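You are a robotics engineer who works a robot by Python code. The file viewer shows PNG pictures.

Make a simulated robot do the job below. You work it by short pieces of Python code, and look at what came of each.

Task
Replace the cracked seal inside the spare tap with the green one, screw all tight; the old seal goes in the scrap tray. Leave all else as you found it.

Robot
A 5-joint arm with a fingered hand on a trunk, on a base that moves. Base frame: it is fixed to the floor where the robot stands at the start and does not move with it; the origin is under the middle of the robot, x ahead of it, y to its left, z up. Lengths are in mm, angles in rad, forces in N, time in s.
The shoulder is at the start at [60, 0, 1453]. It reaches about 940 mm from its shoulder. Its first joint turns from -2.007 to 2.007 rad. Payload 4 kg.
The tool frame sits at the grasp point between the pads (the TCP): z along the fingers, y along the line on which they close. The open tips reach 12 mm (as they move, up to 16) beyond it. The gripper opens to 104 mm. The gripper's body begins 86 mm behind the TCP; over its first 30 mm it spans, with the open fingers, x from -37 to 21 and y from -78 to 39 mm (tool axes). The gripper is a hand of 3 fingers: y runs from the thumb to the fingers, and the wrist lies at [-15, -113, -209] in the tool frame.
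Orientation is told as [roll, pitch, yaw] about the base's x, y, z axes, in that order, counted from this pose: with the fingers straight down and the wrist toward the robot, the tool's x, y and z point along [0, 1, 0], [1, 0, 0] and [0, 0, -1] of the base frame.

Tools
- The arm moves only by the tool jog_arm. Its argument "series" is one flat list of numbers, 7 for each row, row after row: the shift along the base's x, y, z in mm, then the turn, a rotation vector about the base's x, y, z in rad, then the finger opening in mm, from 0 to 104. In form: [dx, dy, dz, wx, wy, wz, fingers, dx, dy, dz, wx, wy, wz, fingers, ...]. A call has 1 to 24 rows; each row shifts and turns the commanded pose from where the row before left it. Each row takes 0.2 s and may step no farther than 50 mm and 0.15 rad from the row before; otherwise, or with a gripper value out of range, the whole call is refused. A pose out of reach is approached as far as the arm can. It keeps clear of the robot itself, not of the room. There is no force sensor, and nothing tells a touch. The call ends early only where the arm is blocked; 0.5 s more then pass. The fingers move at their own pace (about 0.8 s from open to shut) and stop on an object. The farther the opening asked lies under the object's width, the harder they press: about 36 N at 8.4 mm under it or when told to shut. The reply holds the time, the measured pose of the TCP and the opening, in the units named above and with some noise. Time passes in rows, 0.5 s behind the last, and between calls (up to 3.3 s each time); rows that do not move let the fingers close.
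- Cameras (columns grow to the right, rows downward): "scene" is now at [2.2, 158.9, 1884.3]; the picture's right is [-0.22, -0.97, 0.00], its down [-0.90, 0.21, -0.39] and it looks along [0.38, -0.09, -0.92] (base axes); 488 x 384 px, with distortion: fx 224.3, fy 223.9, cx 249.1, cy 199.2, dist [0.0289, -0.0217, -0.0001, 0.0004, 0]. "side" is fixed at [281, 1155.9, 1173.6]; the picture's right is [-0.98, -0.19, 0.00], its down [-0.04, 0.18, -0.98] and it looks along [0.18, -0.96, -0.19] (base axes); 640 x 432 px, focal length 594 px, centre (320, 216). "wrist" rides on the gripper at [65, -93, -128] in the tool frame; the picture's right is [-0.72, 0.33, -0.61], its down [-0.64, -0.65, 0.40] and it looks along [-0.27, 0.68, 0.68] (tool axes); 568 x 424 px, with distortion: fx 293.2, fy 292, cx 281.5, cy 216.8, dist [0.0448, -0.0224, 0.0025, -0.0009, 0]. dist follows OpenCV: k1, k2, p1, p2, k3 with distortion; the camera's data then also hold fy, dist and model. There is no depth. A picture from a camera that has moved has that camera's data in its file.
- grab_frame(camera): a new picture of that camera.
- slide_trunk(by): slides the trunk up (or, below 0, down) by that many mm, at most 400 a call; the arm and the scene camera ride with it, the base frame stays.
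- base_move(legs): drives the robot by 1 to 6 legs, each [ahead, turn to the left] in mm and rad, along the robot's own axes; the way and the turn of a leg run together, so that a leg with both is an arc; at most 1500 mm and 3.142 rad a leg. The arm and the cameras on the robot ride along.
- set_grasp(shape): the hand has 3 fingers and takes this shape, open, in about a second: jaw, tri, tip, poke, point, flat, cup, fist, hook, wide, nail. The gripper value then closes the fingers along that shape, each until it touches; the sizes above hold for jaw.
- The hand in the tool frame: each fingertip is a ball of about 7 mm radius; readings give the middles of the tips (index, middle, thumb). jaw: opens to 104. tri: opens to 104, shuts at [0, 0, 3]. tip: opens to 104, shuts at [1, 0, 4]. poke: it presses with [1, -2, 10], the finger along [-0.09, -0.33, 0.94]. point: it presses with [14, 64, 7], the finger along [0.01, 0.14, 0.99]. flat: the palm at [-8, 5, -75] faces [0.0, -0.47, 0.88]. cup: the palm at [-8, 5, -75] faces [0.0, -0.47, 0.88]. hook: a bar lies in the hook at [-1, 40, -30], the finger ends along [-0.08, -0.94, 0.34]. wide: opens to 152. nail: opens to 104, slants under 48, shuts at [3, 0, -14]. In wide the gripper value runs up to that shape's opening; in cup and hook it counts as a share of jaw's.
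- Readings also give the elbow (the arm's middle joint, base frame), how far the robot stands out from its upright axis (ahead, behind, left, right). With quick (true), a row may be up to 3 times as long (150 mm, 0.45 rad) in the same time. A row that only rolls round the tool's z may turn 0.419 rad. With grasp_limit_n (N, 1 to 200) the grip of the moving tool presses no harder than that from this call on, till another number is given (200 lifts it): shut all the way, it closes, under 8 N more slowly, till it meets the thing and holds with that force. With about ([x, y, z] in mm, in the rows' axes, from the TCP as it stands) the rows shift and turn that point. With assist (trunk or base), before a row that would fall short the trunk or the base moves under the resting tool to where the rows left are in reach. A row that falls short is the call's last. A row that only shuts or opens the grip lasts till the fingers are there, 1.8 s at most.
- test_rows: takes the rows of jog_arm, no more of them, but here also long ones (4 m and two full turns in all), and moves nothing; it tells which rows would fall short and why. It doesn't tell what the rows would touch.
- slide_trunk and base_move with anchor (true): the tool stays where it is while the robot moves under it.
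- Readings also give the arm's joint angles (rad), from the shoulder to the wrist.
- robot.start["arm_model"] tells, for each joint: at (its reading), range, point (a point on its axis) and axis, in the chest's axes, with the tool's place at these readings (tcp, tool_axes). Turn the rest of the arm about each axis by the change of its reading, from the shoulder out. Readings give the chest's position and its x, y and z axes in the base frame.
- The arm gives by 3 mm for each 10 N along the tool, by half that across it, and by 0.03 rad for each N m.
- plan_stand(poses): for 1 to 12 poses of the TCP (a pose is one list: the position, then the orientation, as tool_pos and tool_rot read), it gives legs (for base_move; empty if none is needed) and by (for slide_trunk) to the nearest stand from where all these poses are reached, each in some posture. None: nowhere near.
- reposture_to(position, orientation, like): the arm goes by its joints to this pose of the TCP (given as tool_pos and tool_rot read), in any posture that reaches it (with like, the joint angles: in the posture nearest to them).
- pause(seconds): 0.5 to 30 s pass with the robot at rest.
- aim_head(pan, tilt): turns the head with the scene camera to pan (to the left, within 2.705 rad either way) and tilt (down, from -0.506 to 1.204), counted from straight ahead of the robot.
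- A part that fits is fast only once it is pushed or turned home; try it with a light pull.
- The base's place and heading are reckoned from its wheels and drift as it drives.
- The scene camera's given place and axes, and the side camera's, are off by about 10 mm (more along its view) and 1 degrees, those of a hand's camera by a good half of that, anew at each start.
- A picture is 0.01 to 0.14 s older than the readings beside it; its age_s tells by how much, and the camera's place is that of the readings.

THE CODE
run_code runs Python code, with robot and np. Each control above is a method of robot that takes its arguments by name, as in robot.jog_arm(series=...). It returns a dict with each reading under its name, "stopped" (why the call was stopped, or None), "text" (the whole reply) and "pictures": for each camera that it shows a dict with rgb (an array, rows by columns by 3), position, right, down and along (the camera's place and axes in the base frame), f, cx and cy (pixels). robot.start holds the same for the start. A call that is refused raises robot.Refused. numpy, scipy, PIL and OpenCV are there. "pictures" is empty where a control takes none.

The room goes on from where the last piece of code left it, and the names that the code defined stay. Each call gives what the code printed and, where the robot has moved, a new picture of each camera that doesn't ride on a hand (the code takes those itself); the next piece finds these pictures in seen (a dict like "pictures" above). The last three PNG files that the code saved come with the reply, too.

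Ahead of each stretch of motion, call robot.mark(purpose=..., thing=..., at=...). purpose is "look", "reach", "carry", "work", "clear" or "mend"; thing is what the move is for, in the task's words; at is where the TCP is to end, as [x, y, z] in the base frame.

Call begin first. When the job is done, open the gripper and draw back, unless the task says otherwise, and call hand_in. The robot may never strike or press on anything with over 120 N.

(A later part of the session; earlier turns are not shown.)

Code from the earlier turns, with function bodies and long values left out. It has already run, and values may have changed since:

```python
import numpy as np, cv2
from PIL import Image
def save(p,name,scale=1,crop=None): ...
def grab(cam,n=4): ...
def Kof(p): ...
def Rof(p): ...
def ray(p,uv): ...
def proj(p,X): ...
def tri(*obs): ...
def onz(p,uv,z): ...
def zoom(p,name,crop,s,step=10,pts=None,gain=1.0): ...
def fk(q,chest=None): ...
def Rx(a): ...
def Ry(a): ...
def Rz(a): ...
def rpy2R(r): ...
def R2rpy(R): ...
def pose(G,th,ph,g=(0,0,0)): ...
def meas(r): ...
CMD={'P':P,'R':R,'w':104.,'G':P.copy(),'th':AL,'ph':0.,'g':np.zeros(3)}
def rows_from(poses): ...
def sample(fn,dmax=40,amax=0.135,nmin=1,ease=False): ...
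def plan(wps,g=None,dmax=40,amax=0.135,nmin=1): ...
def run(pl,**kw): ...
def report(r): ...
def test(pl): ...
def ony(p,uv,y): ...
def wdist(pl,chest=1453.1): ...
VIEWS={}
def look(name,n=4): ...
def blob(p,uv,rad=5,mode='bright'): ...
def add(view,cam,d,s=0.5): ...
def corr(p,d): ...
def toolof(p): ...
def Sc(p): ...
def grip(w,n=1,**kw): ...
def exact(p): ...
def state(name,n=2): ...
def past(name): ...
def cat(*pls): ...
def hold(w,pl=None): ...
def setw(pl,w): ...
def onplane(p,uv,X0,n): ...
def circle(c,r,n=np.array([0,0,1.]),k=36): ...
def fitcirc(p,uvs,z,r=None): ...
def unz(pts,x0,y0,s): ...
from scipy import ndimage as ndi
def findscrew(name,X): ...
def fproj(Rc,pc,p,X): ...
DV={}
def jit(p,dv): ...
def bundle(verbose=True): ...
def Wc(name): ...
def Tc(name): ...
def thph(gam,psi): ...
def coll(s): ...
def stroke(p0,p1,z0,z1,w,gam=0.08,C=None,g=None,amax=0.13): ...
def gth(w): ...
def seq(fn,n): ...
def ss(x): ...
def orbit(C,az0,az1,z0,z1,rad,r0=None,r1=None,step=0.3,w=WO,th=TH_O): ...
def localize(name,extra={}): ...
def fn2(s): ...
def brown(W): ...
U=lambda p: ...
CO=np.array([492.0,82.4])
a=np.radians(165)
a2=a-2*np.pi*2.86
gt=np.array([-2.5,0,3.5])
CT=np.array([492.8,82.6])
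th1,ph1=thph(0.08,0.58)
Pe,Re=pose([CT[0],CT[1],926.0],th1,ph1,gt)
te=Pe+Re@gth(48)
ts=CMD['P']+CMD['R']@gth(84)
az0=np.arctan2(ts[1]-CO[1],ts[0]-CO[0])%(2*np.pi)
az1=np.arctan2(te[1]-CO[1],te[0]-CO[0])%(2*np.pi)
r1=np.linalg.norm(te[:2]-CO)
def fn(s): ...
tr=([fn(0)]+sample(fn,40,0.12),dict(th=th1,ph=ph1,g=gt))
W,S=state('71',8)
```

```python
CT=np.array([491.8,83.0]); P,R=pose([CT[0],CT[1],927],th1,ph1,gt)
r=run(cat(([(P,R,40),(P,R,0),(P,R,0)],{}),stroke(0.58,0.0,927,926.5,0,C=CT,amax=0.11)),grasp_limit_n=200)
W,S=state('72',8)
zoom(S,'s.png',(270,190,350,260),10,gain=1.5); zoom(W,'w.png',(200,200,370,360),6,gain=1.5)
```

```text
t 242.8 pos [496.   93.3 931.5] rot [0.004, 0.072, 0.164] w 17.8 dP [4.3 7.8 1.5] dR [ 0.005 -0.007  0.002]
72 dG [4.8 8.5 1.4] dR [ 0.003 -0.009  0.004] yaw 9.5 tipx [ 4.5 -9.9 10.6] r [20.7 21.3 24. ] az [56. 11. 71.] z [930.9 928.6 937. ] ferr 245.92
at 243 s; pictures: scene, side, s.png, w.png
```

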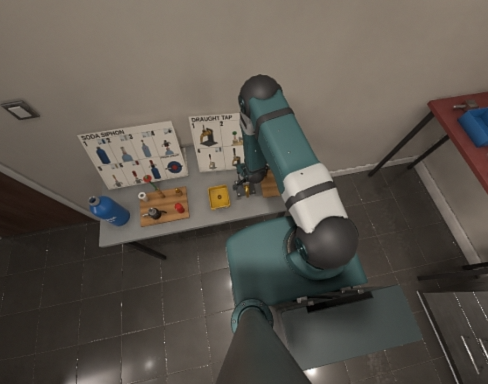

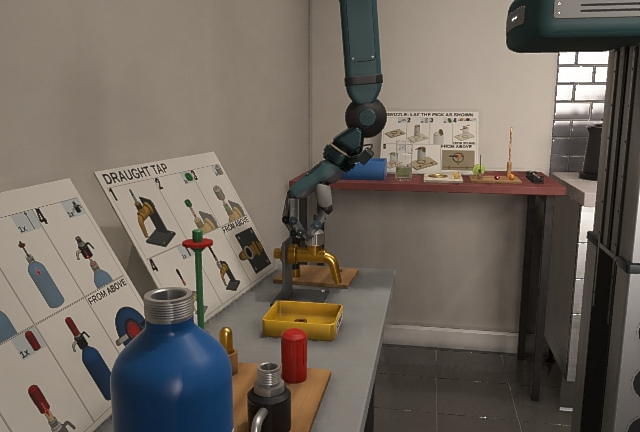

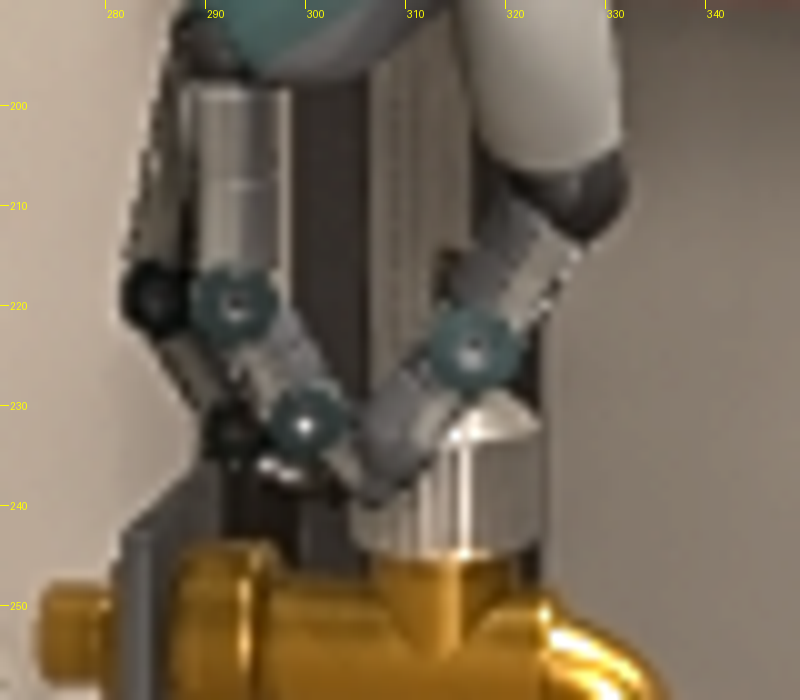

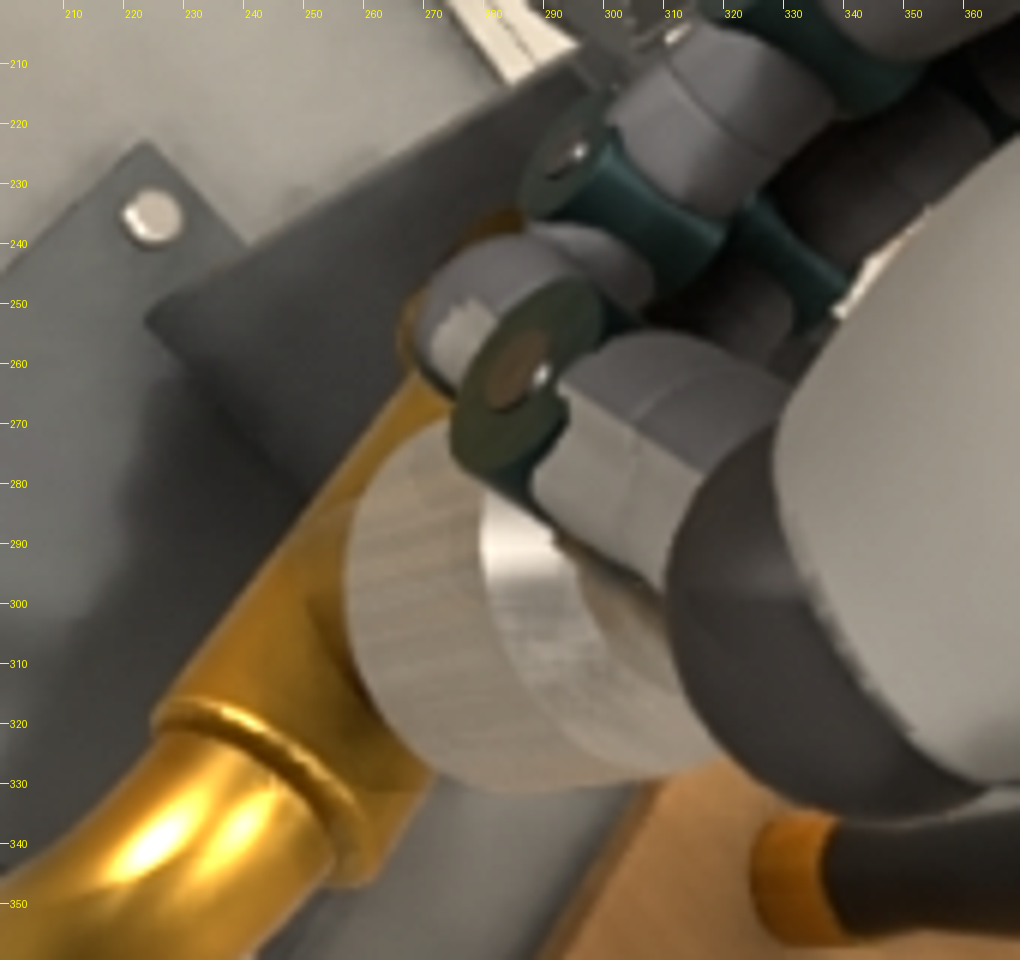

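```python
robot.mark(purpose='mend',thing='knurled collar (grip anew after the thumb slipped)',at=[492,85,930])
r=run(hold(48))
W,S=state('73',8); localize('73')
a=np.hstack([VIEWS[k]['s']['rgb'][224:250,300:328] for k in ['0','69','70','71','72','73']]).astype(float)*1.2
Image.fromarray(np.clip(a,0,255).astype(np.uint8)).resize((168*8,26*8),Image.BICUBIC).save('s0.png')
for k in ['0','3','36','69','70','71','72','73']: print(k,VIEWS[k]['s']['rgb'][236:242,307:322].mean((0,2)).round())
zoom(S,'s.png',(270,190,350,260),10,gain=1.5); zoom(W,'w.png',(200,200,370,360),6,gain=1.5)
```

```text
t 244.7 pos [491.6  84.9 931.3] rot [0.003, 0.079, 0.155] w 50.1 dP [-0.1 -0.6  1.3] dR [ 0.003 -0.001 -0.007]
73 dG [-0.1  0.6  0.2] dR [ 0.001 -0.    -0.006] yaw 8.9 tipx [  5.7 -10.9   0.7] r [32.3 31.9 33.5] az [  26.   -4. -179.] z [923.9 923.1 929.9] ferr 245.96
73 ['sFL', 'sBL'] res [-0.1  0.   0.3  0.1] dv [-0.  -0.6  0.2] true-cmd [-0.1 -0.   0.3] [ 0.001  -0.0004 -0.0057]
0 [ 86.  86.  88.  87. 104.  88. 143.  99. 146.  84. 130.  71.  73.  66.
  67.]
3 [ 87.  87.  89.  89. 106.  90. 150. 103. 156.  89. 140.  77.  80.  73.
  74.]
36 [ 88.  83.  93.  86. 108.  90. 112. 156. 125.  84. 131.  80.  77.  75.
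  73.]
69 [ 87.  83.  92.  85. 105.  89. 154. 124. 139.  84. 143.  79.  79.  73.
  74.]
70 [ 84.  89.  88.  93. 100.  91. 151. 103. 104. 106. 108.  77.  83.  70.
  73.]
71 [ 47.  52.  56.  66.  76.  67. 136.  86.  91.  91.  97.  68.  72.  66.
  66.]
72 [ 44.  50.  52.  56.  55.  95.  86. 103.  78. 151.  75.  68.  67.  66.
  65.]
73 [ 62.  77.  69.  93.  78. 106. 123.  98.  86. 159.  83.  76.  74.  71.
  67.]
at 245 s; pictures: scene, side, s0.png, s.png, w.png
```

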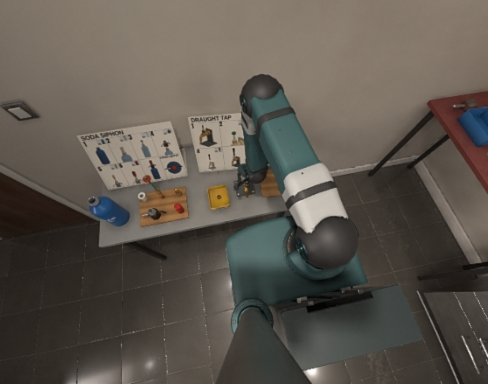

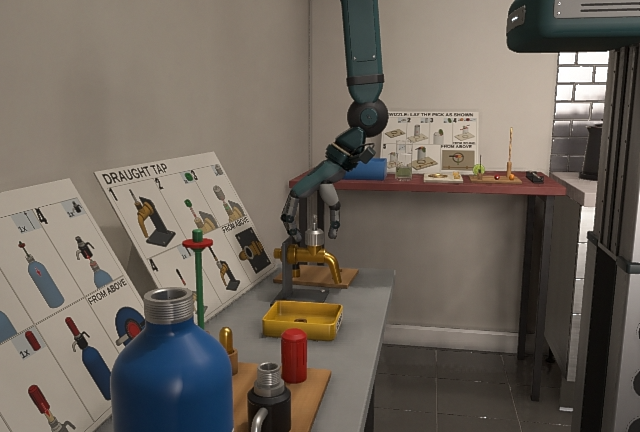

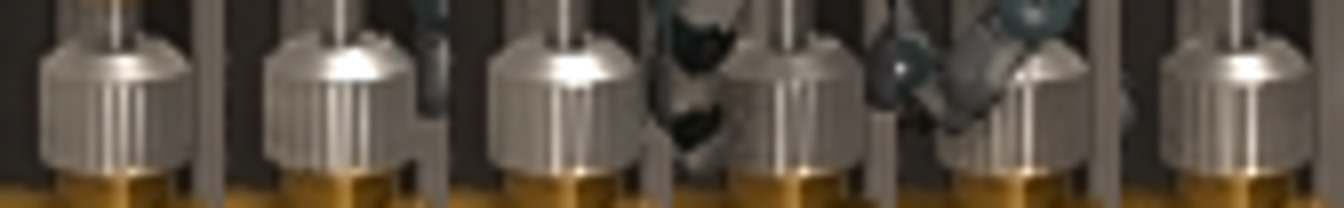

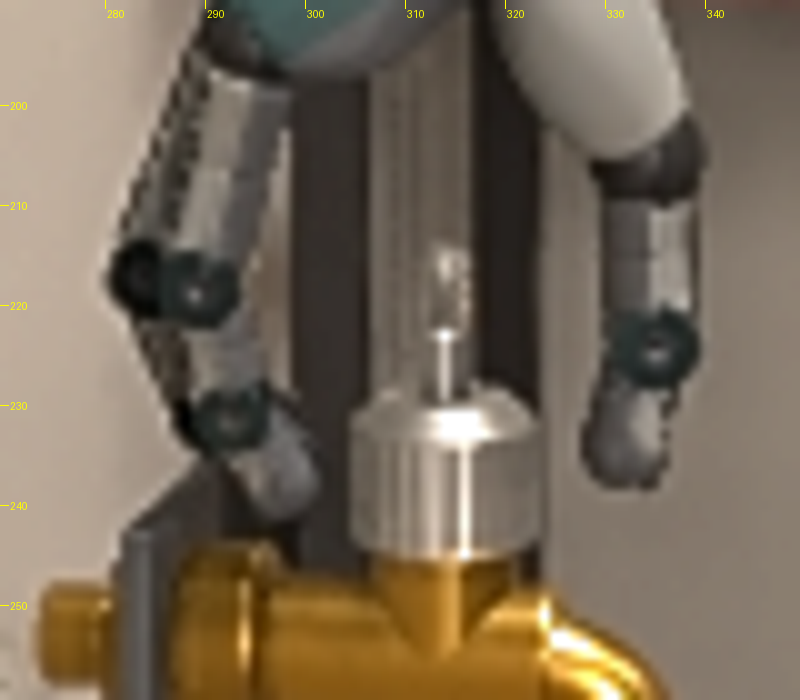

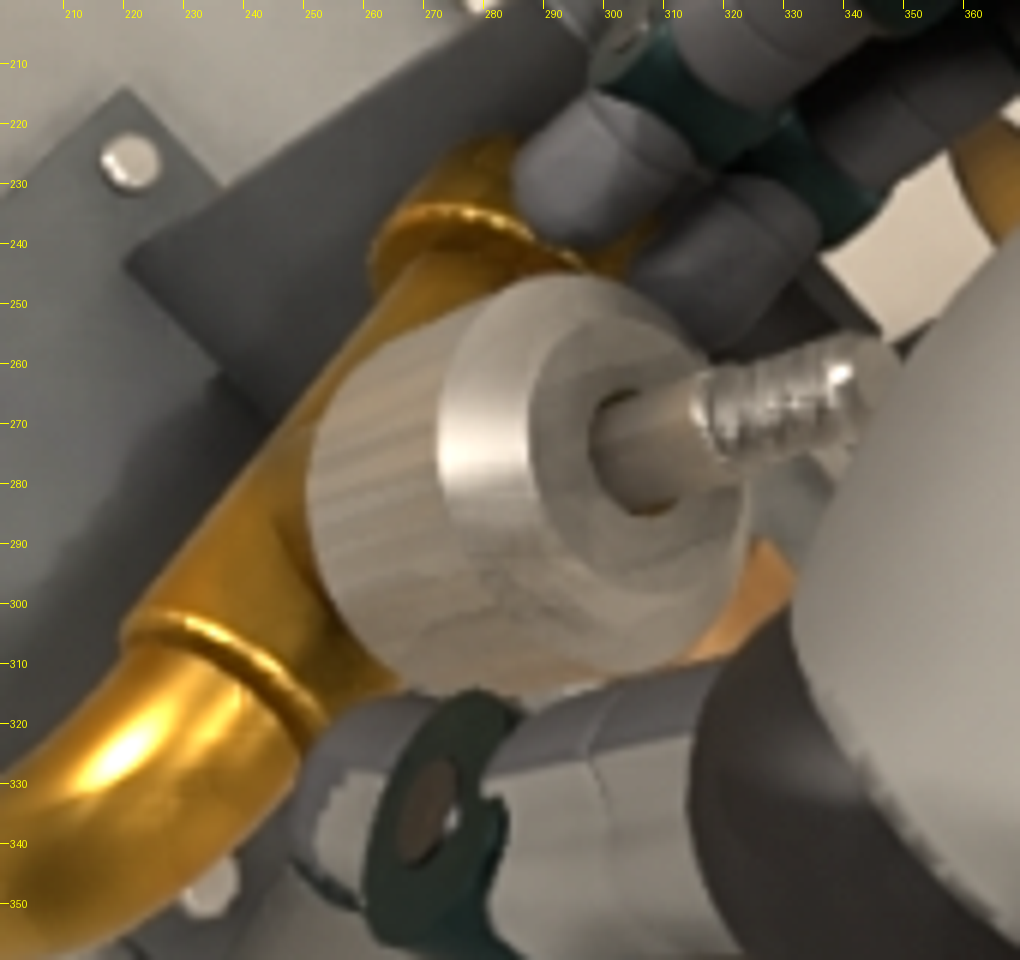

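```python
robot.mark(purpose='work',thing='knurled collar (tighten)',at=[492,83,930])
gt=np.array([0.5,0,3.5]); CT=np.array([492.6,82.3]); th,ph=thph(0.08,0); P,R=pose([CT[0],CT[1],925.5],th,ph,gt)
r=run(([(P,R,38),(P,R,0),(P,R,0),(P,R,0)],dict(g=gt)),grasp_limit_n=200)
def knurl(S): return S['rgb'][236:242,307:322].mean((0,2)).round().astype(int)
W,S=state('74',8); print(knurl(S))
r=run(stroke(0,-0.17,925.5,925.8,0,C=CT,amax=0.08))
W,S=state('75',8); print(knurl(S))
zoom(VIEWS['74']['w'],'w0.png',(230,220,350,340),7,gain=1.5); zoom(W,'w.png',(230,220,350,340),7,gain=1.5)
```

```text
t 247.0 pos [492.3  81.7 930.5] rot [-0.002, 0.077, 0.154] w 22.7 dP [-0.7 -0.1  1.5] dR [-0.002 -0.003  0.001]
74 dG [-0.4 -0.9  1.4] dR [ 0.    -0.002 -0.001] yaw 8.7 tipx [  6.4 -11.2  -0.9] r [20.  21.6 22. ] az [  22.  -28. -165.] z [924.8 925.  928.3] ferr 246.0
[ 64  84  76  95  82 108 124  99  86 159  84  78  76  74  72]
t 248.1 pos [493.6  82.1 931.1] rot [0.114, 0.075, -0.028] w 21.5 dP [0.8 0.7 1.9] dR [-0.002 -0.005  0.007]
75 dG [0.2 2.1 0.5] dR [-0.002 -0.004  0.006] yaw -1.6 tipx [  5.8 -12.   -6.6] r [20.9 22.7 20.7] az [  19.  -29. -167.] z [924.1 922.9 927.9] ferr 245.97
[ 69  86  80  94  83 123 108 110  87 165  84  79  76  75  73]
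at 248 s; pictures: scene, side, w0.png, w.png
```

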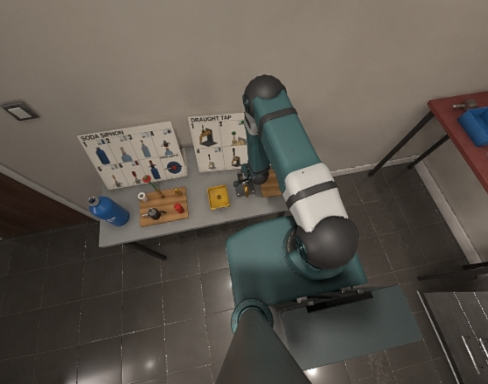

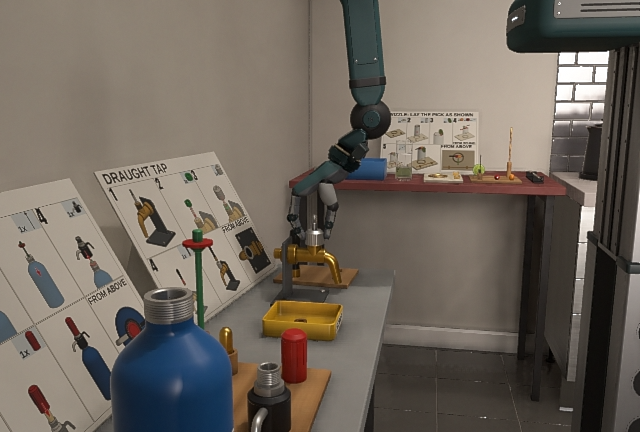

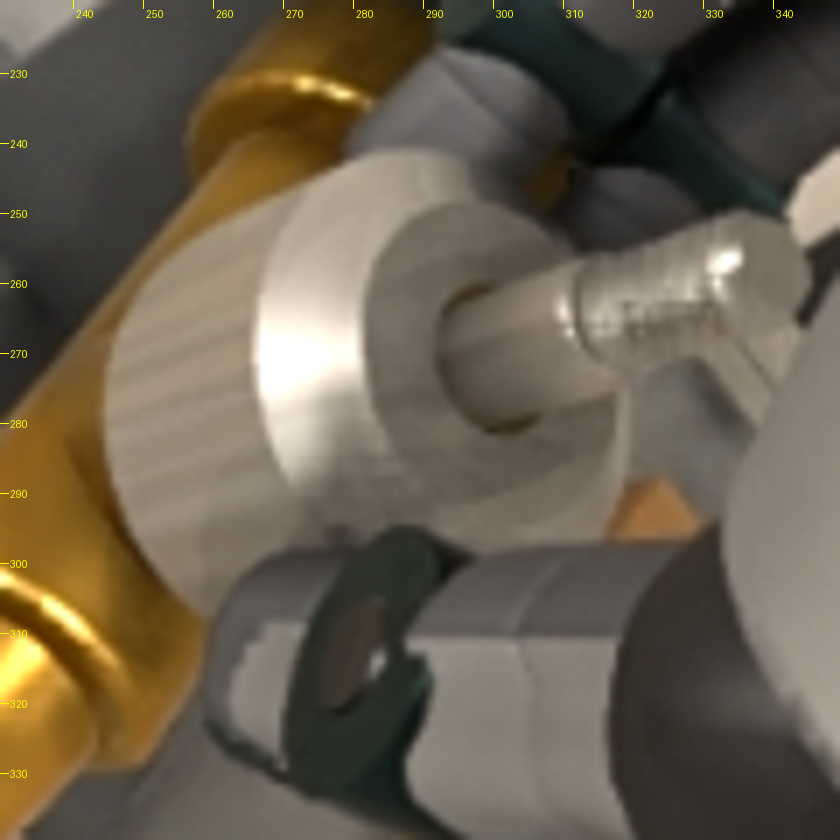

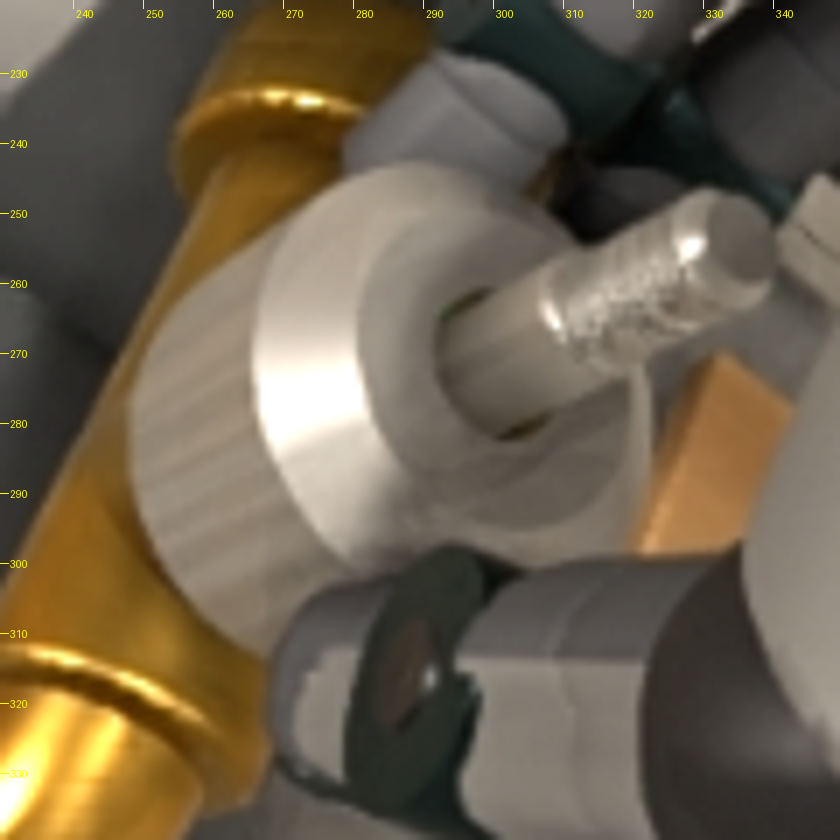

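```python
r=run(stroke(-0.17,-0.32,925.8,926.2,0,C=CT,amax=0.08))
W,S=state('76',8); print(knurl(S))
zoom(W,'w.png',(230,220,350,340),7,gain=1.5)
```

```text
t 249.1 pos [493.5  81.7 931.4] rot [0.223, 0.078, -0.193] w 21.7 dP [0.9 0.7 1.9] dR [-0.002 -0.002  0.005]
76 dG [0.2 0.9 0.8] dR [-0.002 -0.     0.003] yaw -11.2 tipx [  5.7 -11.1  -4.7] r [20.5 23.5 21.1] az [   6.  -37. -179.] z [926.2 922.1 929. ] ferr 245.98
[ 84  91  88  97  87 121  91 157 144 152  78  83  74  77  69]
at 249 s; pictures: scene, side, w.png
```

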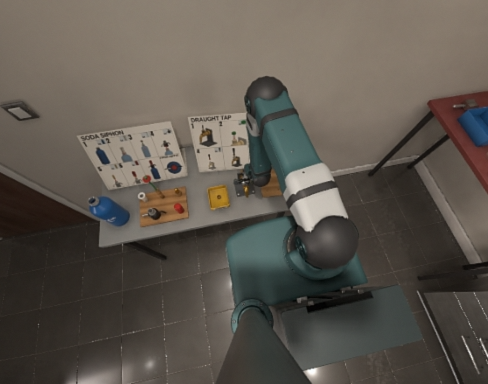

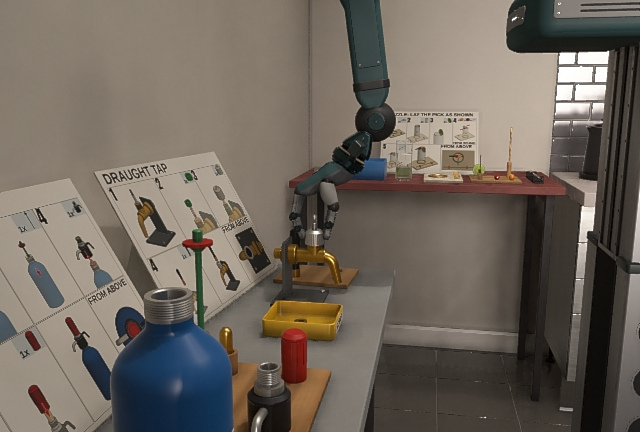

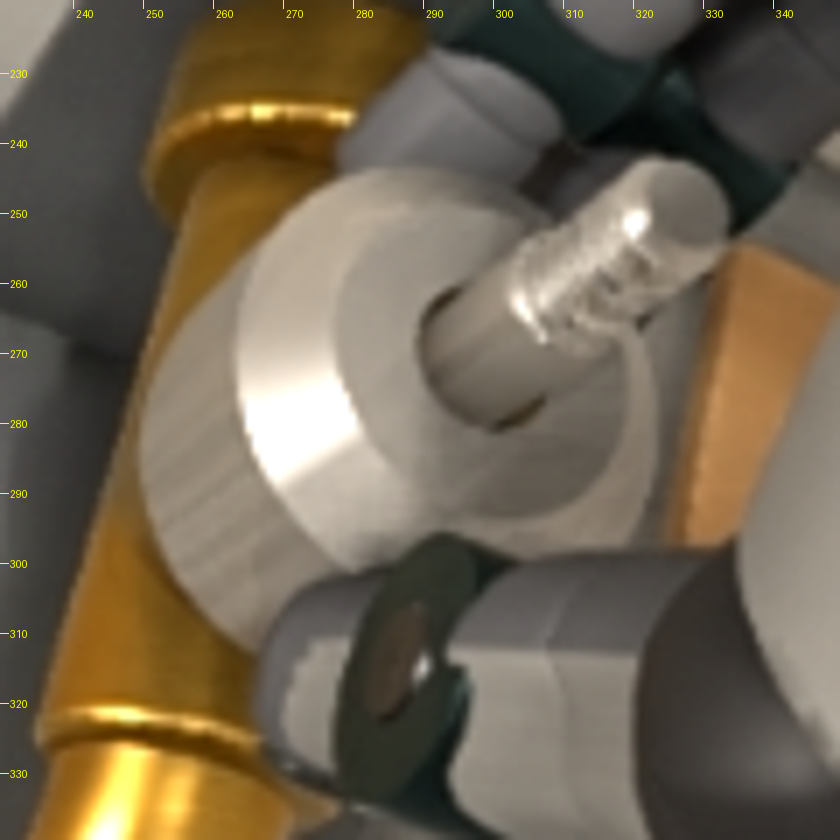

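```python
r=run(stroke(-0.32,-0.47,926.2,926.5,0,C=CT,amax=0.08))
W,S=state('77',8); print(knurl(S))
zoom(W,'w0.png',(230,220,350,340),7,gain=1.5)
tx=r['fingertips'][2][0]
if -9<tx<3:
    r=run(stroke(-0.47,-0.6,926.5,926.8,0,C=CT,amax=0.08))
    W,S=state('78',8); print(knurl(S))
    zoom(W,'w.png',(230,220,350,340),7,gain=1.5)
```

```text
t 250.2 pos [491.8  80.3 932.2] rot [0.351, 0.077, -0.356] w 21.8 dP [-0.4 -0.3  2.6] dR [-0.001 -0.003  0.003]
77 dG [0.8 0.9 2.3] dR [-0.    -0.002  0.002] yaw -20.5 tipx [  1.6 -12.6  -4.2] r [21.5 22.2 20.2] az [-14. -50. 170.] z [927.1 922.2 929.7] ferr 245.97
[ 89  91  94  93  93 125  94 142 130 116  80  83  71  74  63]
t 251.1 pos [490.1  77.3 930.7] rot [0.482, 0.078, -0.499] w 21.9 dP [-1.7 -3.1  1. ] dR [-0.003 -0.001 -0.002]
78 dG [-2.2 -3.   0.6] dR [-0.001 -0.     0.   ] yaw -28.5 tipx [  0.7 -12.   -5. ] r [21.1 23.4 21.5] az [-38. -68. 177.] z [925.6 920.3 927.9] ferr 245.96
[ 85  85  92  88  92 122  91 138 121  84  80  82  71  75  66]
at 251 s; pictures: scene, side, w0.png, w.png
```

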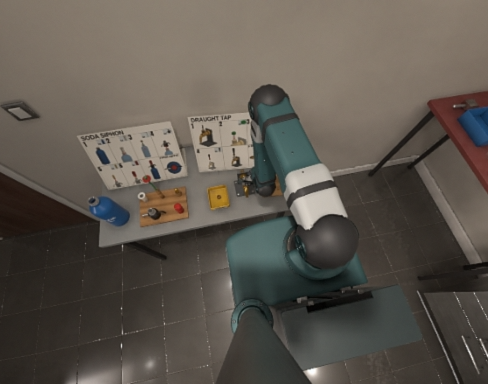

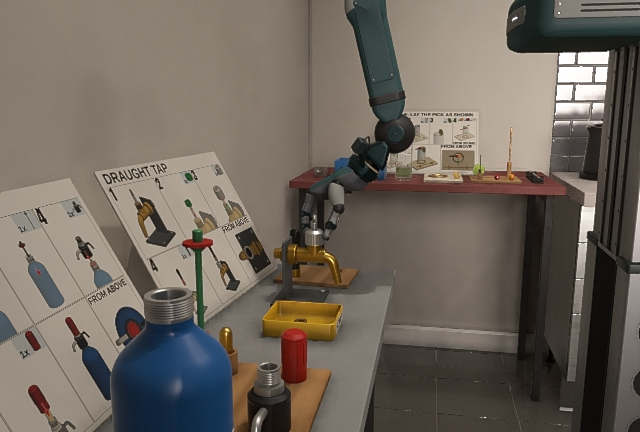

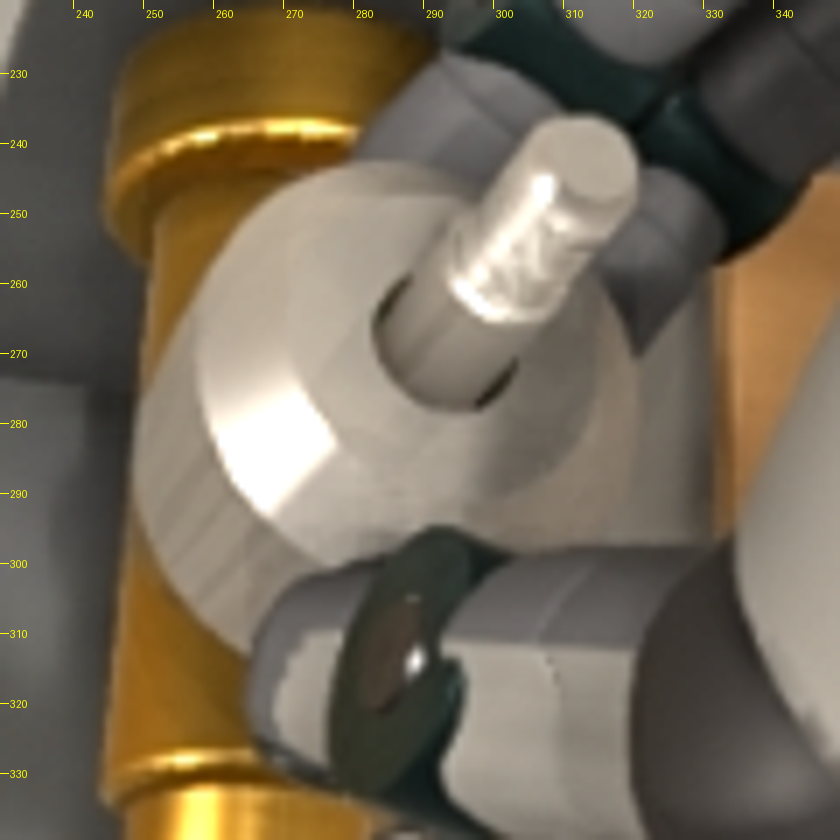

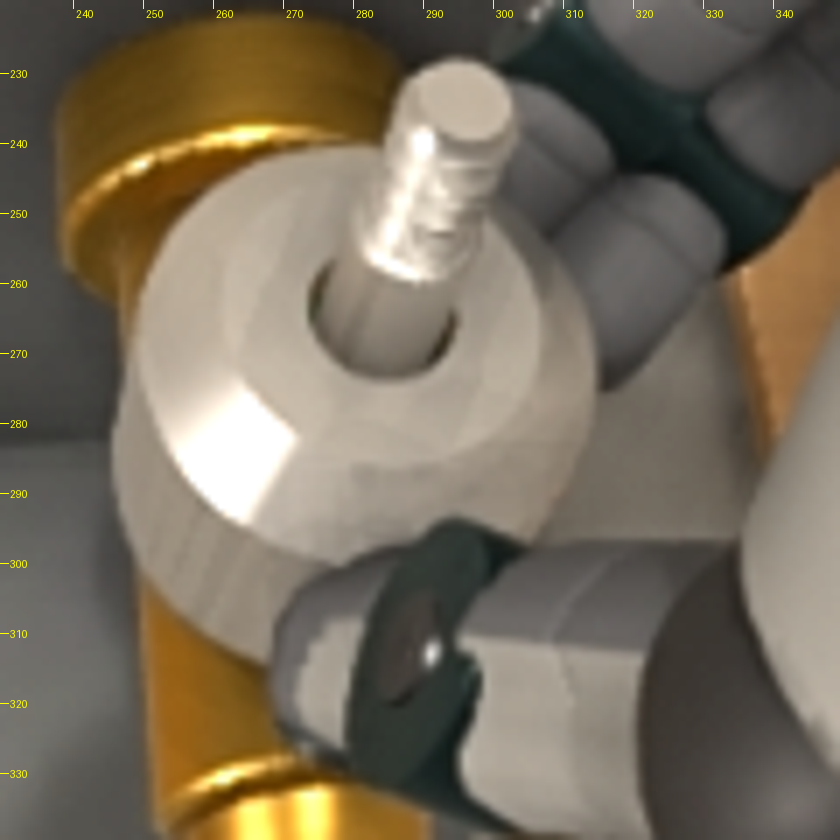

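```python
def stemfix(name):
    return Wc(name)
rows=[];az=np.radians(np.arange(95,215,0.25))
for k in ['74','75','76','77','78']:
    localize(k)
for k in ['70','73','74','75','76','77','78']:
    Wk=Wc(k); img=Wk['rgb'].astype(np.float32).mean(2); blk=[]
    for z in np.linspace(936,911,26):
        X=np.c_[492.3+17.5*np.cos(az),82.1+17.5*np.sin(az),np.full(len(az),z)]; uv=proj(Wk,X).astype(np.float32)
        blk.append(cv2.remap(img,uv[None,:,0],uv[None,:,1],cv2.INTER_CUBIC)[0])
    blk=np.array(blk); hp=blk-ndi.gaussian_filter1d(blk,18,axis=1)
    rows.append(np.repeat(np.clip(128+hp*14,0,255),4,0)); rows.append(np.zeros((6,len(az))))
Image.fromarray(np.vstack(rows).astype(np.uint8)).resize((len(az)*2,110*7)).save('k.png')
a=np.hstack([VIEWS[k]['s']['rgb'][224:250,300:328] for k in ['73','74','75','76','77','78']]).astype(float)*1.2
Image.fromarray(np.clip(a,0,255).astype(np.uint8)).resize((168*8,26*8),Image.BICUBIC).save('s0.png')
```

```text
74 ['sFL', 'sBL'] res [ 0.1 -0.1 -0.1  0.1] dv [ 0.2 -0.  -0.1] true-cmd [-0.2 -1.   1.3] [ 0.     -0.0018 -0.0006]
75 ['sFL', 'sBL'] res [0.1 0.1 0.  0. ] dv [-0.1 -0.8  0. ] true-cmd [0.2 1.2 0.5] [-0.0027 -0.0036  0.0059]
76 ['sFL', 'sBL'] res [ 0.1  0.1 -0.3 -0. ] dv [-0.3  0.2 -0.2] true-cmd [-0.   1.1  0.7] [-0.0018 -0.0001  0.0033]
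77 ['sFL', 'sFR', 'sBL'] res [ 0.3  0.3  0.  -0.3 -0.1  0.3] dv [-0.9 -1.3 -0.5] true-cmd [-0.1 -0.4  1.8] [-0.0008 -0.0015  0.0025]
78 ['sFL', 'sBL'] res [ 0.2 -0.1 -0.1  0.1] dv [ 0.  -0.9 -0.2] true-cmd [-2.1 -3.9  0.4] [-0.0017  0.      0.0004]
at 251 s; pictures: k.png, s0.png
```

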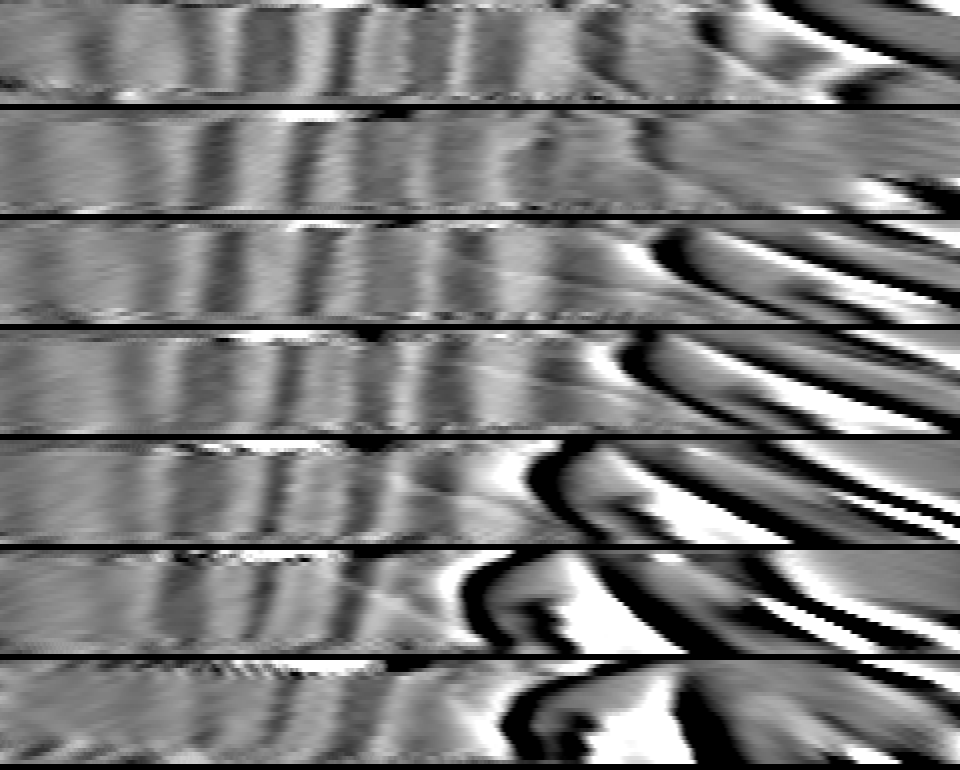

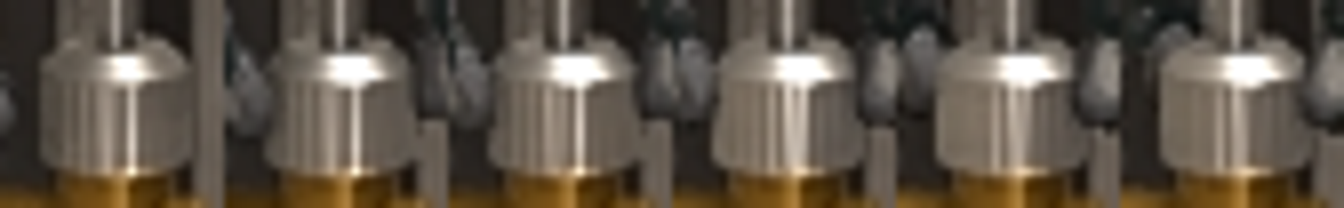

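```python
gt=np.array([-0.5,0,3.5])
back=stroke(-0.6,0.22,927.5,925.5,46,C=CT,g=gt)
r=run(cat(hold(46),back))
W,S=state('79',6); print(knurl(S))
r=run(cat(hold(0),hold(0),hold(0)))
W,S=state('80',6); print(knurl(S))
p=0.22
for i,k in enumerate(['81','82','83','84','85']):
    r=run(stroke(p,p-0.075,925.5,925.5,0,C=CT,amax=0.14)); p-=0.075
    W,S=state(k,6); print(knurl(S))
    if abs(r['fingertips'][2][0])>8.5: break
def unwrap(keys,name='k.png'):
    rows=[]
    for k in keys:
        if k not in DV: localize(k)
        Wk=Wc(k); img=Wk['rgb'].astype(np.float32).mean(2); blk=[]
        for z in np.linspace(936,911,26):
            X=np.c_[492.3+17.5*np.cos(az),82.1+17.5*np.sin(az),np.full(len(az),z)]; uv=proj(Wk,X).astype(np.float32)
            blk.append(cv2.remap(img,uv[None,:,0],uv[None,:,1],cv2.INTER_CUBIC)[0])
        blk=np.array(blk); hp=blk-ndi.gaussian_filter1d(blk,18,axis=1)
        rows.append(np.repeat(np.clip(128+hp*14,0,255),4,0)); rows.append(np.zeros((6,len(az))))
    Image.fromarray(np.vstack(rows).astype(np.uint8)).resize((len(az)*2,110*len(keys))).save(name)
ks=[k for k in ['79','80','81','82','83','84','85'] if k in VIEWS]; unwrap(ks)
a=np.hstack([VIEWS[k]['s']['rgb'][224:250,300:328] for k in ks]).astype(float)*1.2
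Image.fromarray(np.clip(a,0,255).astype(np.uint8)).resize((28*7*len(ks),26*7),Image.BICUBIC).save('s0.png')
```

```text
t 254.1 pos [492.8  83.2 930. ] rot [-0.15, 0.074, 0.396] w 47.3 dP [ 0.3 -0.1  1.1] dR [ 0.003 -0.005 -0.003]
79 dG [-0.8  0.5  0.8] dR [-0.001 -0.004 -0.003] yaw 22.7 tipx [  5.7 -11.3  -0.1] r [29.7 31.9 31.6] az [  35.    4. -159.] z [923.2 925.5 929. ] ferr 245.9
[ 65  66  79  75  83 118  85 128 115  80  74  74  64  67  63]
t 255.8 pos [492.7  83.6 929.8] rot [-0.148, 0.074, 0.395] w 27.0 dP [0.2 0.3 0.9] dR [ 0.005 -0.004 -0.005]
80 dG [-0.9  0.9  0.6] dR [ 0.002 -0.004 -0.005] yaw 22.6 tipx [  5.9 -11.1  -0.5] r [19.6 20.2 22.9] az [  44.   -6. -160.] z [923.3 926.5 928.1] ferr 245.94
[ 45  51  76  75  82 117  84 128 114  80  73  74  64  66  63]
t 256.5 pos [492.6  84.9 929.6] rot [-0.097, 0.077, 0.316] w 23.0 dP [0.  1.7 0.7] dR [ 0.002 -0.002  0.   ]
81 dG [-0.3  2.1  0.5] dR [-0.    -0.004 -0.   ] yaw 18.1 tipx [ 11.  -10.6  -1. ] r [21.3 20.9 20.9] az [  56.   -5. -165.] z [924.1 925.8 928.4] ferr 245.96
[ 63  53  57  62  79 117  83 133 119  90  76  78  67  71  66]
t 257.3 pos [491.5  85.  929.1] rot [-0.045, 0.075, 0.236] w 22.1 dP [-1.2  2.   0.1] dR [ 0.003 -0.004  0.003]
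82 dG [-1.1  3.1 -0.2] dR [ 0.    -0.005  0.004] yaw 13.6 tipx [ 11.  -11.3  -3.7] r [21.7 21.9 22.2] az [  55.   -8. -166.] z [924.  924.4 928.1] ferr 245.94
[ 64  64  55  56  77 108  83 132 115  80  78  78  69  72  68]
t 258.6 pos [492.3  85.6 930.5] rot [0.0, 0.075, 0.158] w 22.0 dP [-0.5  2.8  1.5] dR [-0.003 -0.005  0.009]
83 dG [0.2 4.  1.1] dR [-0.005 -0.005  0.009] yaw 9.0 tipx [  4.3 -11.2  -3.3] r [21.1 21.3 21.6] az [  33.  -10. -173.] z [926.4 926.2 928.5] ferr 246.01
[ 64  68  91  82 108  90 107 148 124  83 126  79  74  73  71]
t 259.3 pos [497.4  89.1 930.7] rot [0.051, 0.068, 0.075] w 20.6 dP [4.5 6.5 1.7] dR [-0.002 -0.012  0.009]
84 dG [6.  6.3 0.1] dR [-0.003 -0.012  0.008] yaw 4.3 tipx [  2.8 -11.   16.2] r [21.7 23.  24.4] az [28. -8. 67.] z [926.3 925.4 937.5] ferr 245.97
[ 72  76  91  84 102  88 147 115 131  67  82  51  51  56  55]
79 ['sFL', 'sFR', 'sBL'] res [ 0.2 -0.1 -0.1 -0.1 -0.   0.2] dv [ 1.  -0.1  0.1] true-cmd [0.2 0.4 0.9] [-0.0006 -0.0039 -0.0028]
80 ['sFL', 'sFR', 'sBL'] res [ 0.2 -0.  -0.1 -0.1  0.1  0. ] dv [ 0.9 -0.   0.3] true-cmd [0.  0.9 0.8] [ 0.002  -0.0045 -0.0054]
81 ['sFL', 'sFR', 'sBL'] res [ 0.1  0.1 -0.2 -0.   0.2  0. ] dv [ 0.3 -1.2  0.2] true-cmd [-0.   0.9  0.7] [-0.0008 -0.0046 -0.0005]
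82 ['sFL', 'sBL'] res [ 0.3  0.1 -0.1  0. ] dv [ 0.2 -1.1  0. ] true-cmd [-0.8  1.9 -0.2] [-0.0004 -0.0046  0.0044]
83 ['sFL', 'sBL'] res [ 0.1 -0.1 -0.1  0.2] dv [ 0.1 -0.4 -0.1] true-cmd [0.2 3.6 1. ] [-0.0053 -0.005   0.0088]
84 ['sFL', 'sBL'] res [-0.1  0.7 -0.1 -0. ] dv [-3.7 -1.3 -1.1] true-cmd [ 2.2  5.  -1. ] [-0.0033 -0.0109  0.0086]
at 259 s; pictures: scene, side, k.png, s0.png
```

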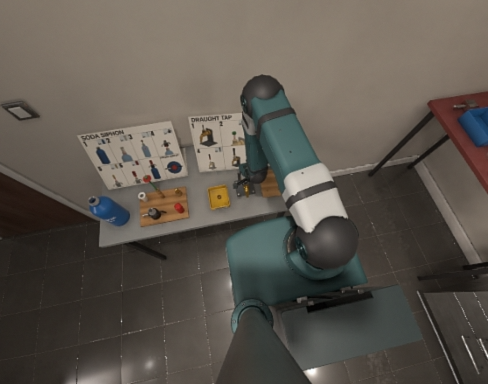

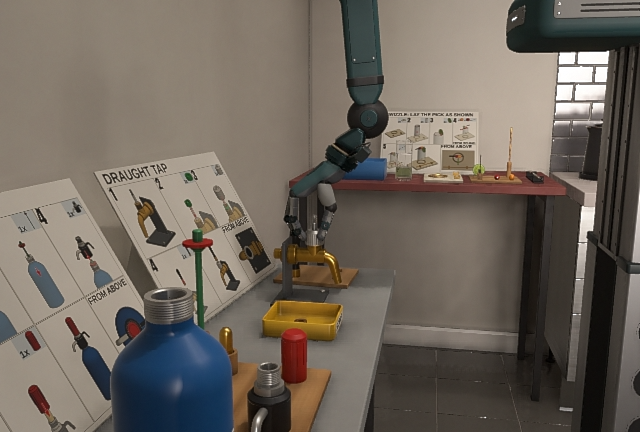

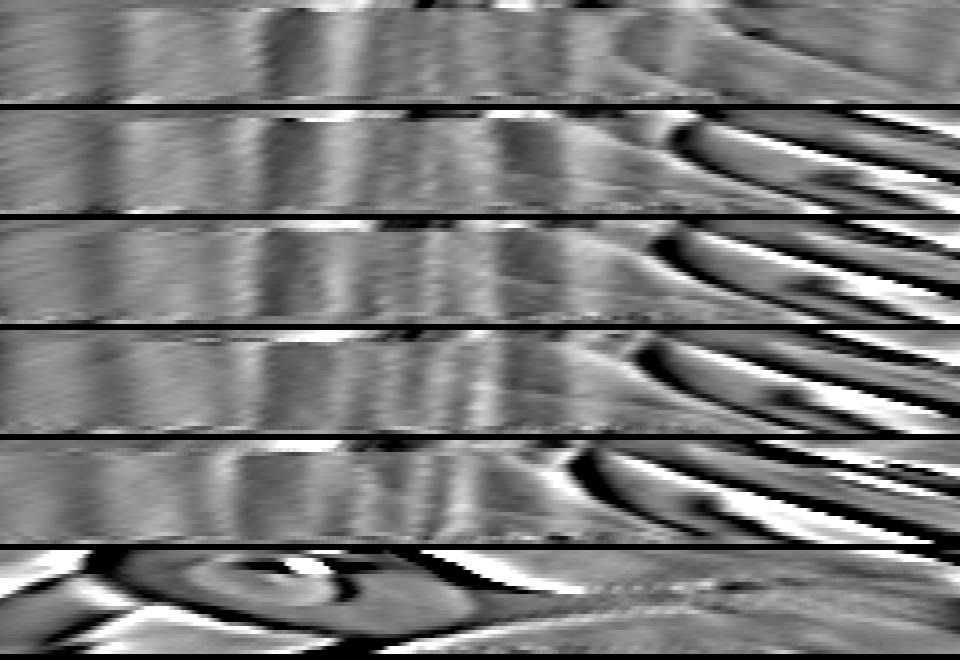

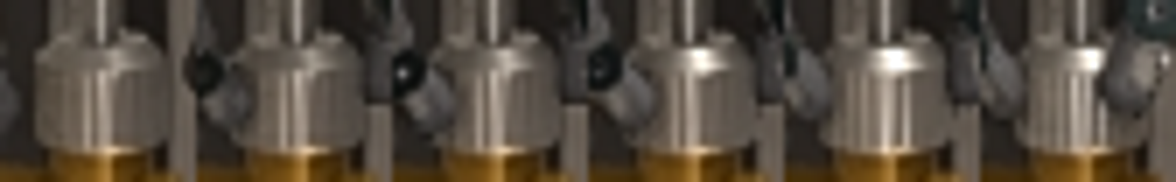

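```python
robot.mark(purpose='mend',thing='knurled collar (grip anew after the thumb slipped)',at=[492,82,929])
gt=np.array([2.0,0,3.5]); CT=np.array([492.6,82.0])
r=run(hold(48))
W,S=state('86',6); print(knurl(S))
r=run(stroke(p,0.15,925.5,924.5,44,C=CT,g=gt))
robot.mark(purpose='work',thing='knurled collar (tighten)',at=[492,82,929])
r=run(cat(hold(0),hold(0),hold(0)))
W,S=state('87',6); print(knurl(S))
p=0.15; ks=['86','87']
for k,d in zip(['88','89','90','91','92'],[0.14,0.095,0.095,0.095,0.095]):
    r=run(stroke(p,p-d,924.5,924.5,0,C=CT,amax=0.14)); p-=d
    W,S=state(k,6); print(knurl(S)); ks.append(k)
    if not -10<r['fingertips'][2][0]<3: break
unwrap(ks)
a=np.hstack([VIEWS[k]['s']['rgb'][224:250,300:328] for k in ks]).astype(float)*1.2
Image.fromarray(np.clip(a,0,255).astype(np.uint8)).resize((28*7*len(ks),26*7),Image.BICUBIC).save('s0.png')
```

```text
t 262.0 pos [492.5  81.7 929.3] rot [0.055, 0.077, 0.062] w 49.1 dP [-0.4 -0.9  0.3] dR [ 0.001 -0.003 -0.005]
86 dG [ 0.5 -1.   1.6] dR [ 0.    -0.    -0.005] yaw 3.5 tipx [  6.  -10.9   0.1] r [33.2 34.  30.7] az [  13.  -17. -175.] z [924.6 924.1 929.7] ferr 245.96
[ 80  73  91  81 105  84 133 146 119  81 139  80  78  73  72]
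t 263.1 pos [493.6  79.1 929.6] rot [-0.1, 0.078, 0.312] w 43.2 dP [ 0.2 -1.4  1.4] dR [ 0.002 -0.001 -0.003]
t 264.6 pos [493.9  78.2 928.6] rot [-0.1, 0.076, 0.309] w 24.0 dP [ 0.5 -2.3  0.4] dR [ 0.003 -0.003 -0.006]
87 dG [ 1.4 -0.9  0.5] dR [ 0.001 -0.    -0.006] yaw 17.7 tipx [  5.  -12.1  -1. ] r [22.4 22.9 20.8] az [  20.  -27. -149.] z [921.9 925.4 927.3] ferr 246.0
[ 75  73  87  79 104  83 132 146 119  80 136  78  77  73  73]
t 265.5 pos [493.2  77.7 929.2] rot [-0.008, 0.077, 0.157] w 20.0 dP [ 0.  -2.4  1.2] dR [-0.001 -0.003 -0.003]
88 dG [-0.2 -2.6  1. ] dR [-0.002 -0.003 -0.004] yaw 8.9 tipx [ 11.1 -12.1  -5.2] r [20.3 22.7 22.1] az [  26.  -41. -143.] z [924.3 924.7 928.3] ferr 246.0
[ 69  72  91  82 106  84 125 154 121  80 136  80  78  74  75]
t 266.2 pos [493.4  78.  929.5] rot [0.057, 0.071, 0.054] w 20.0 dP [ 0.4 -1.8  1.6] dR [ 0.    -0.009 -0.001]
89 dG [ 0.5 -2.7  2.1] dR [ 0.    -0.007 -0.003] yaw 3.0 tipx [  4.2 -12.1  -5. ] r [20.7 23.3 21.3] az [   0.  -45. -148.] z [924.7 924.9 929.3] ferr 246.03
[ 84  80  92  84 106  87 145 136 127  82 139  80  79  74  74]
t 266.9 pos [492.6  74.2 928.6] rot [0.119, 0.076, -0.049] w 19.9 dP [-0.1 -5.4  0.9] dR [-0.004 -0.004  0.001]
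90 dG [ 0.4 -4.   1.1] dR [-0.005 -0.003  0.001] yaw -2.8 tipx [  2.3 -11.   -6.5] r [21.8 22.5 20.4] az [ -14.  -54. -143.] z [923.5 923.4 928.4] ferr 246.02
[ 88  82  93  85 106  88 144 136 126  83 139  81  80  76  76]
t 267.5 pos [492.1  73.6 929. ] rot [0.19, 0.076, -0.158] w 19.7 dP [-0.3 -5.8  1.5] dR [-0.002 -0.004 -0.005]
91 dG [ 0.3 -5.7  1.5] dR [-0.001 -0.003 -0.004] yaw -9.0 tipx [  0.4 -11.3  -9.1] r [22.2 23.3 21.2] az [ -29.  -65. -133.] z [925.  923.5 928.4] ferr 246.0
[ 88  81  93  85 107  86 128 153 121  81 133  79  78  75  75]
t 268.1 pos [492.2  73.3 929. ] rot [0.264, 0.074, -0.26] w 19.1 dP [ 0.1 -5.9  1.7] dR [-0.002 -0.006 -0.004]
92 dG [-0.5 -5.2  1.8] dR [-0.003 -0.002 -0.003] yaw -14.8 tipx [  1.2 -11.3 -10.2] r [19.9 22.6 21.6] az [ -33.  -70. -138.] z [924.8 923.  927.2] ferr 246.0
[ 88  82  92  86 107  86 129 153 122  81 136  80  79  75  75]
86 ['sFL', 'sBL'] res [ 0.1  0.1 -0.2 -0. ] dv [-0.5 -0.1 -0.3] true-cmd [-0.  -1.2  1.3] [ 0.0002  0.0002 -0.0049]
87 ['sFL', 'sFR', 'sBL'] res [0.  0.1 0.  0.  0.1 0. ] dv [-0.3 -1.1  0. ] true-cmd [ 1.1 -2.   0.5] [ 0.001  -0.0001 -0.0063]
88 ['sFL', 'sFR', 'sBL'] res [ 0.1  0.1 -0.2 -0.2  0.   0. ] dv [ 0.5  0.2 -0.3] true-cmd [ 0.3 -2.5  0.8] [-0.0023 -0.003  -0.004 ]
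89 ['sFL', 'sBL'] res [ 0.  -0.  -0.2 -0. ] dv [-0.2  0.7 -0.2] true-cmd [ 0.3 -1.9  1.9] [ 0.0003 -0.0064 -0.0028]
90 ['sFL', 'sFR', 'sBL'] res [ 0.1  0.2 -0.2 -0.1  0.   0. ] dv [-0.4 -0.3 -0.4] true-cmd [ 0.  -4.3  0.7] [-0.0048 -0.003   0.0009]
91 ['sFL', 'sFR', 'sBL'] res [ 0.2  0.2  0.1 -0.1 -0.4  0. ] dv [-0.7 -0.1 -0.2] true-cmd [-0.4 -5.8  1.2] [-0.001  -0.0024 -0.0031]
92 ['sFL', 'sFR', 'sBL'] res [ 0.1  0.1  0.1 -0.3 -0.   0.2] dv [-0.  -1.  -0.2] true-cmd [-0.5 -6.2  1.7] [-0.0031 -0.0017 -0.0026]
at 268 s; pictures: scene, side, k.png, s0.png
```

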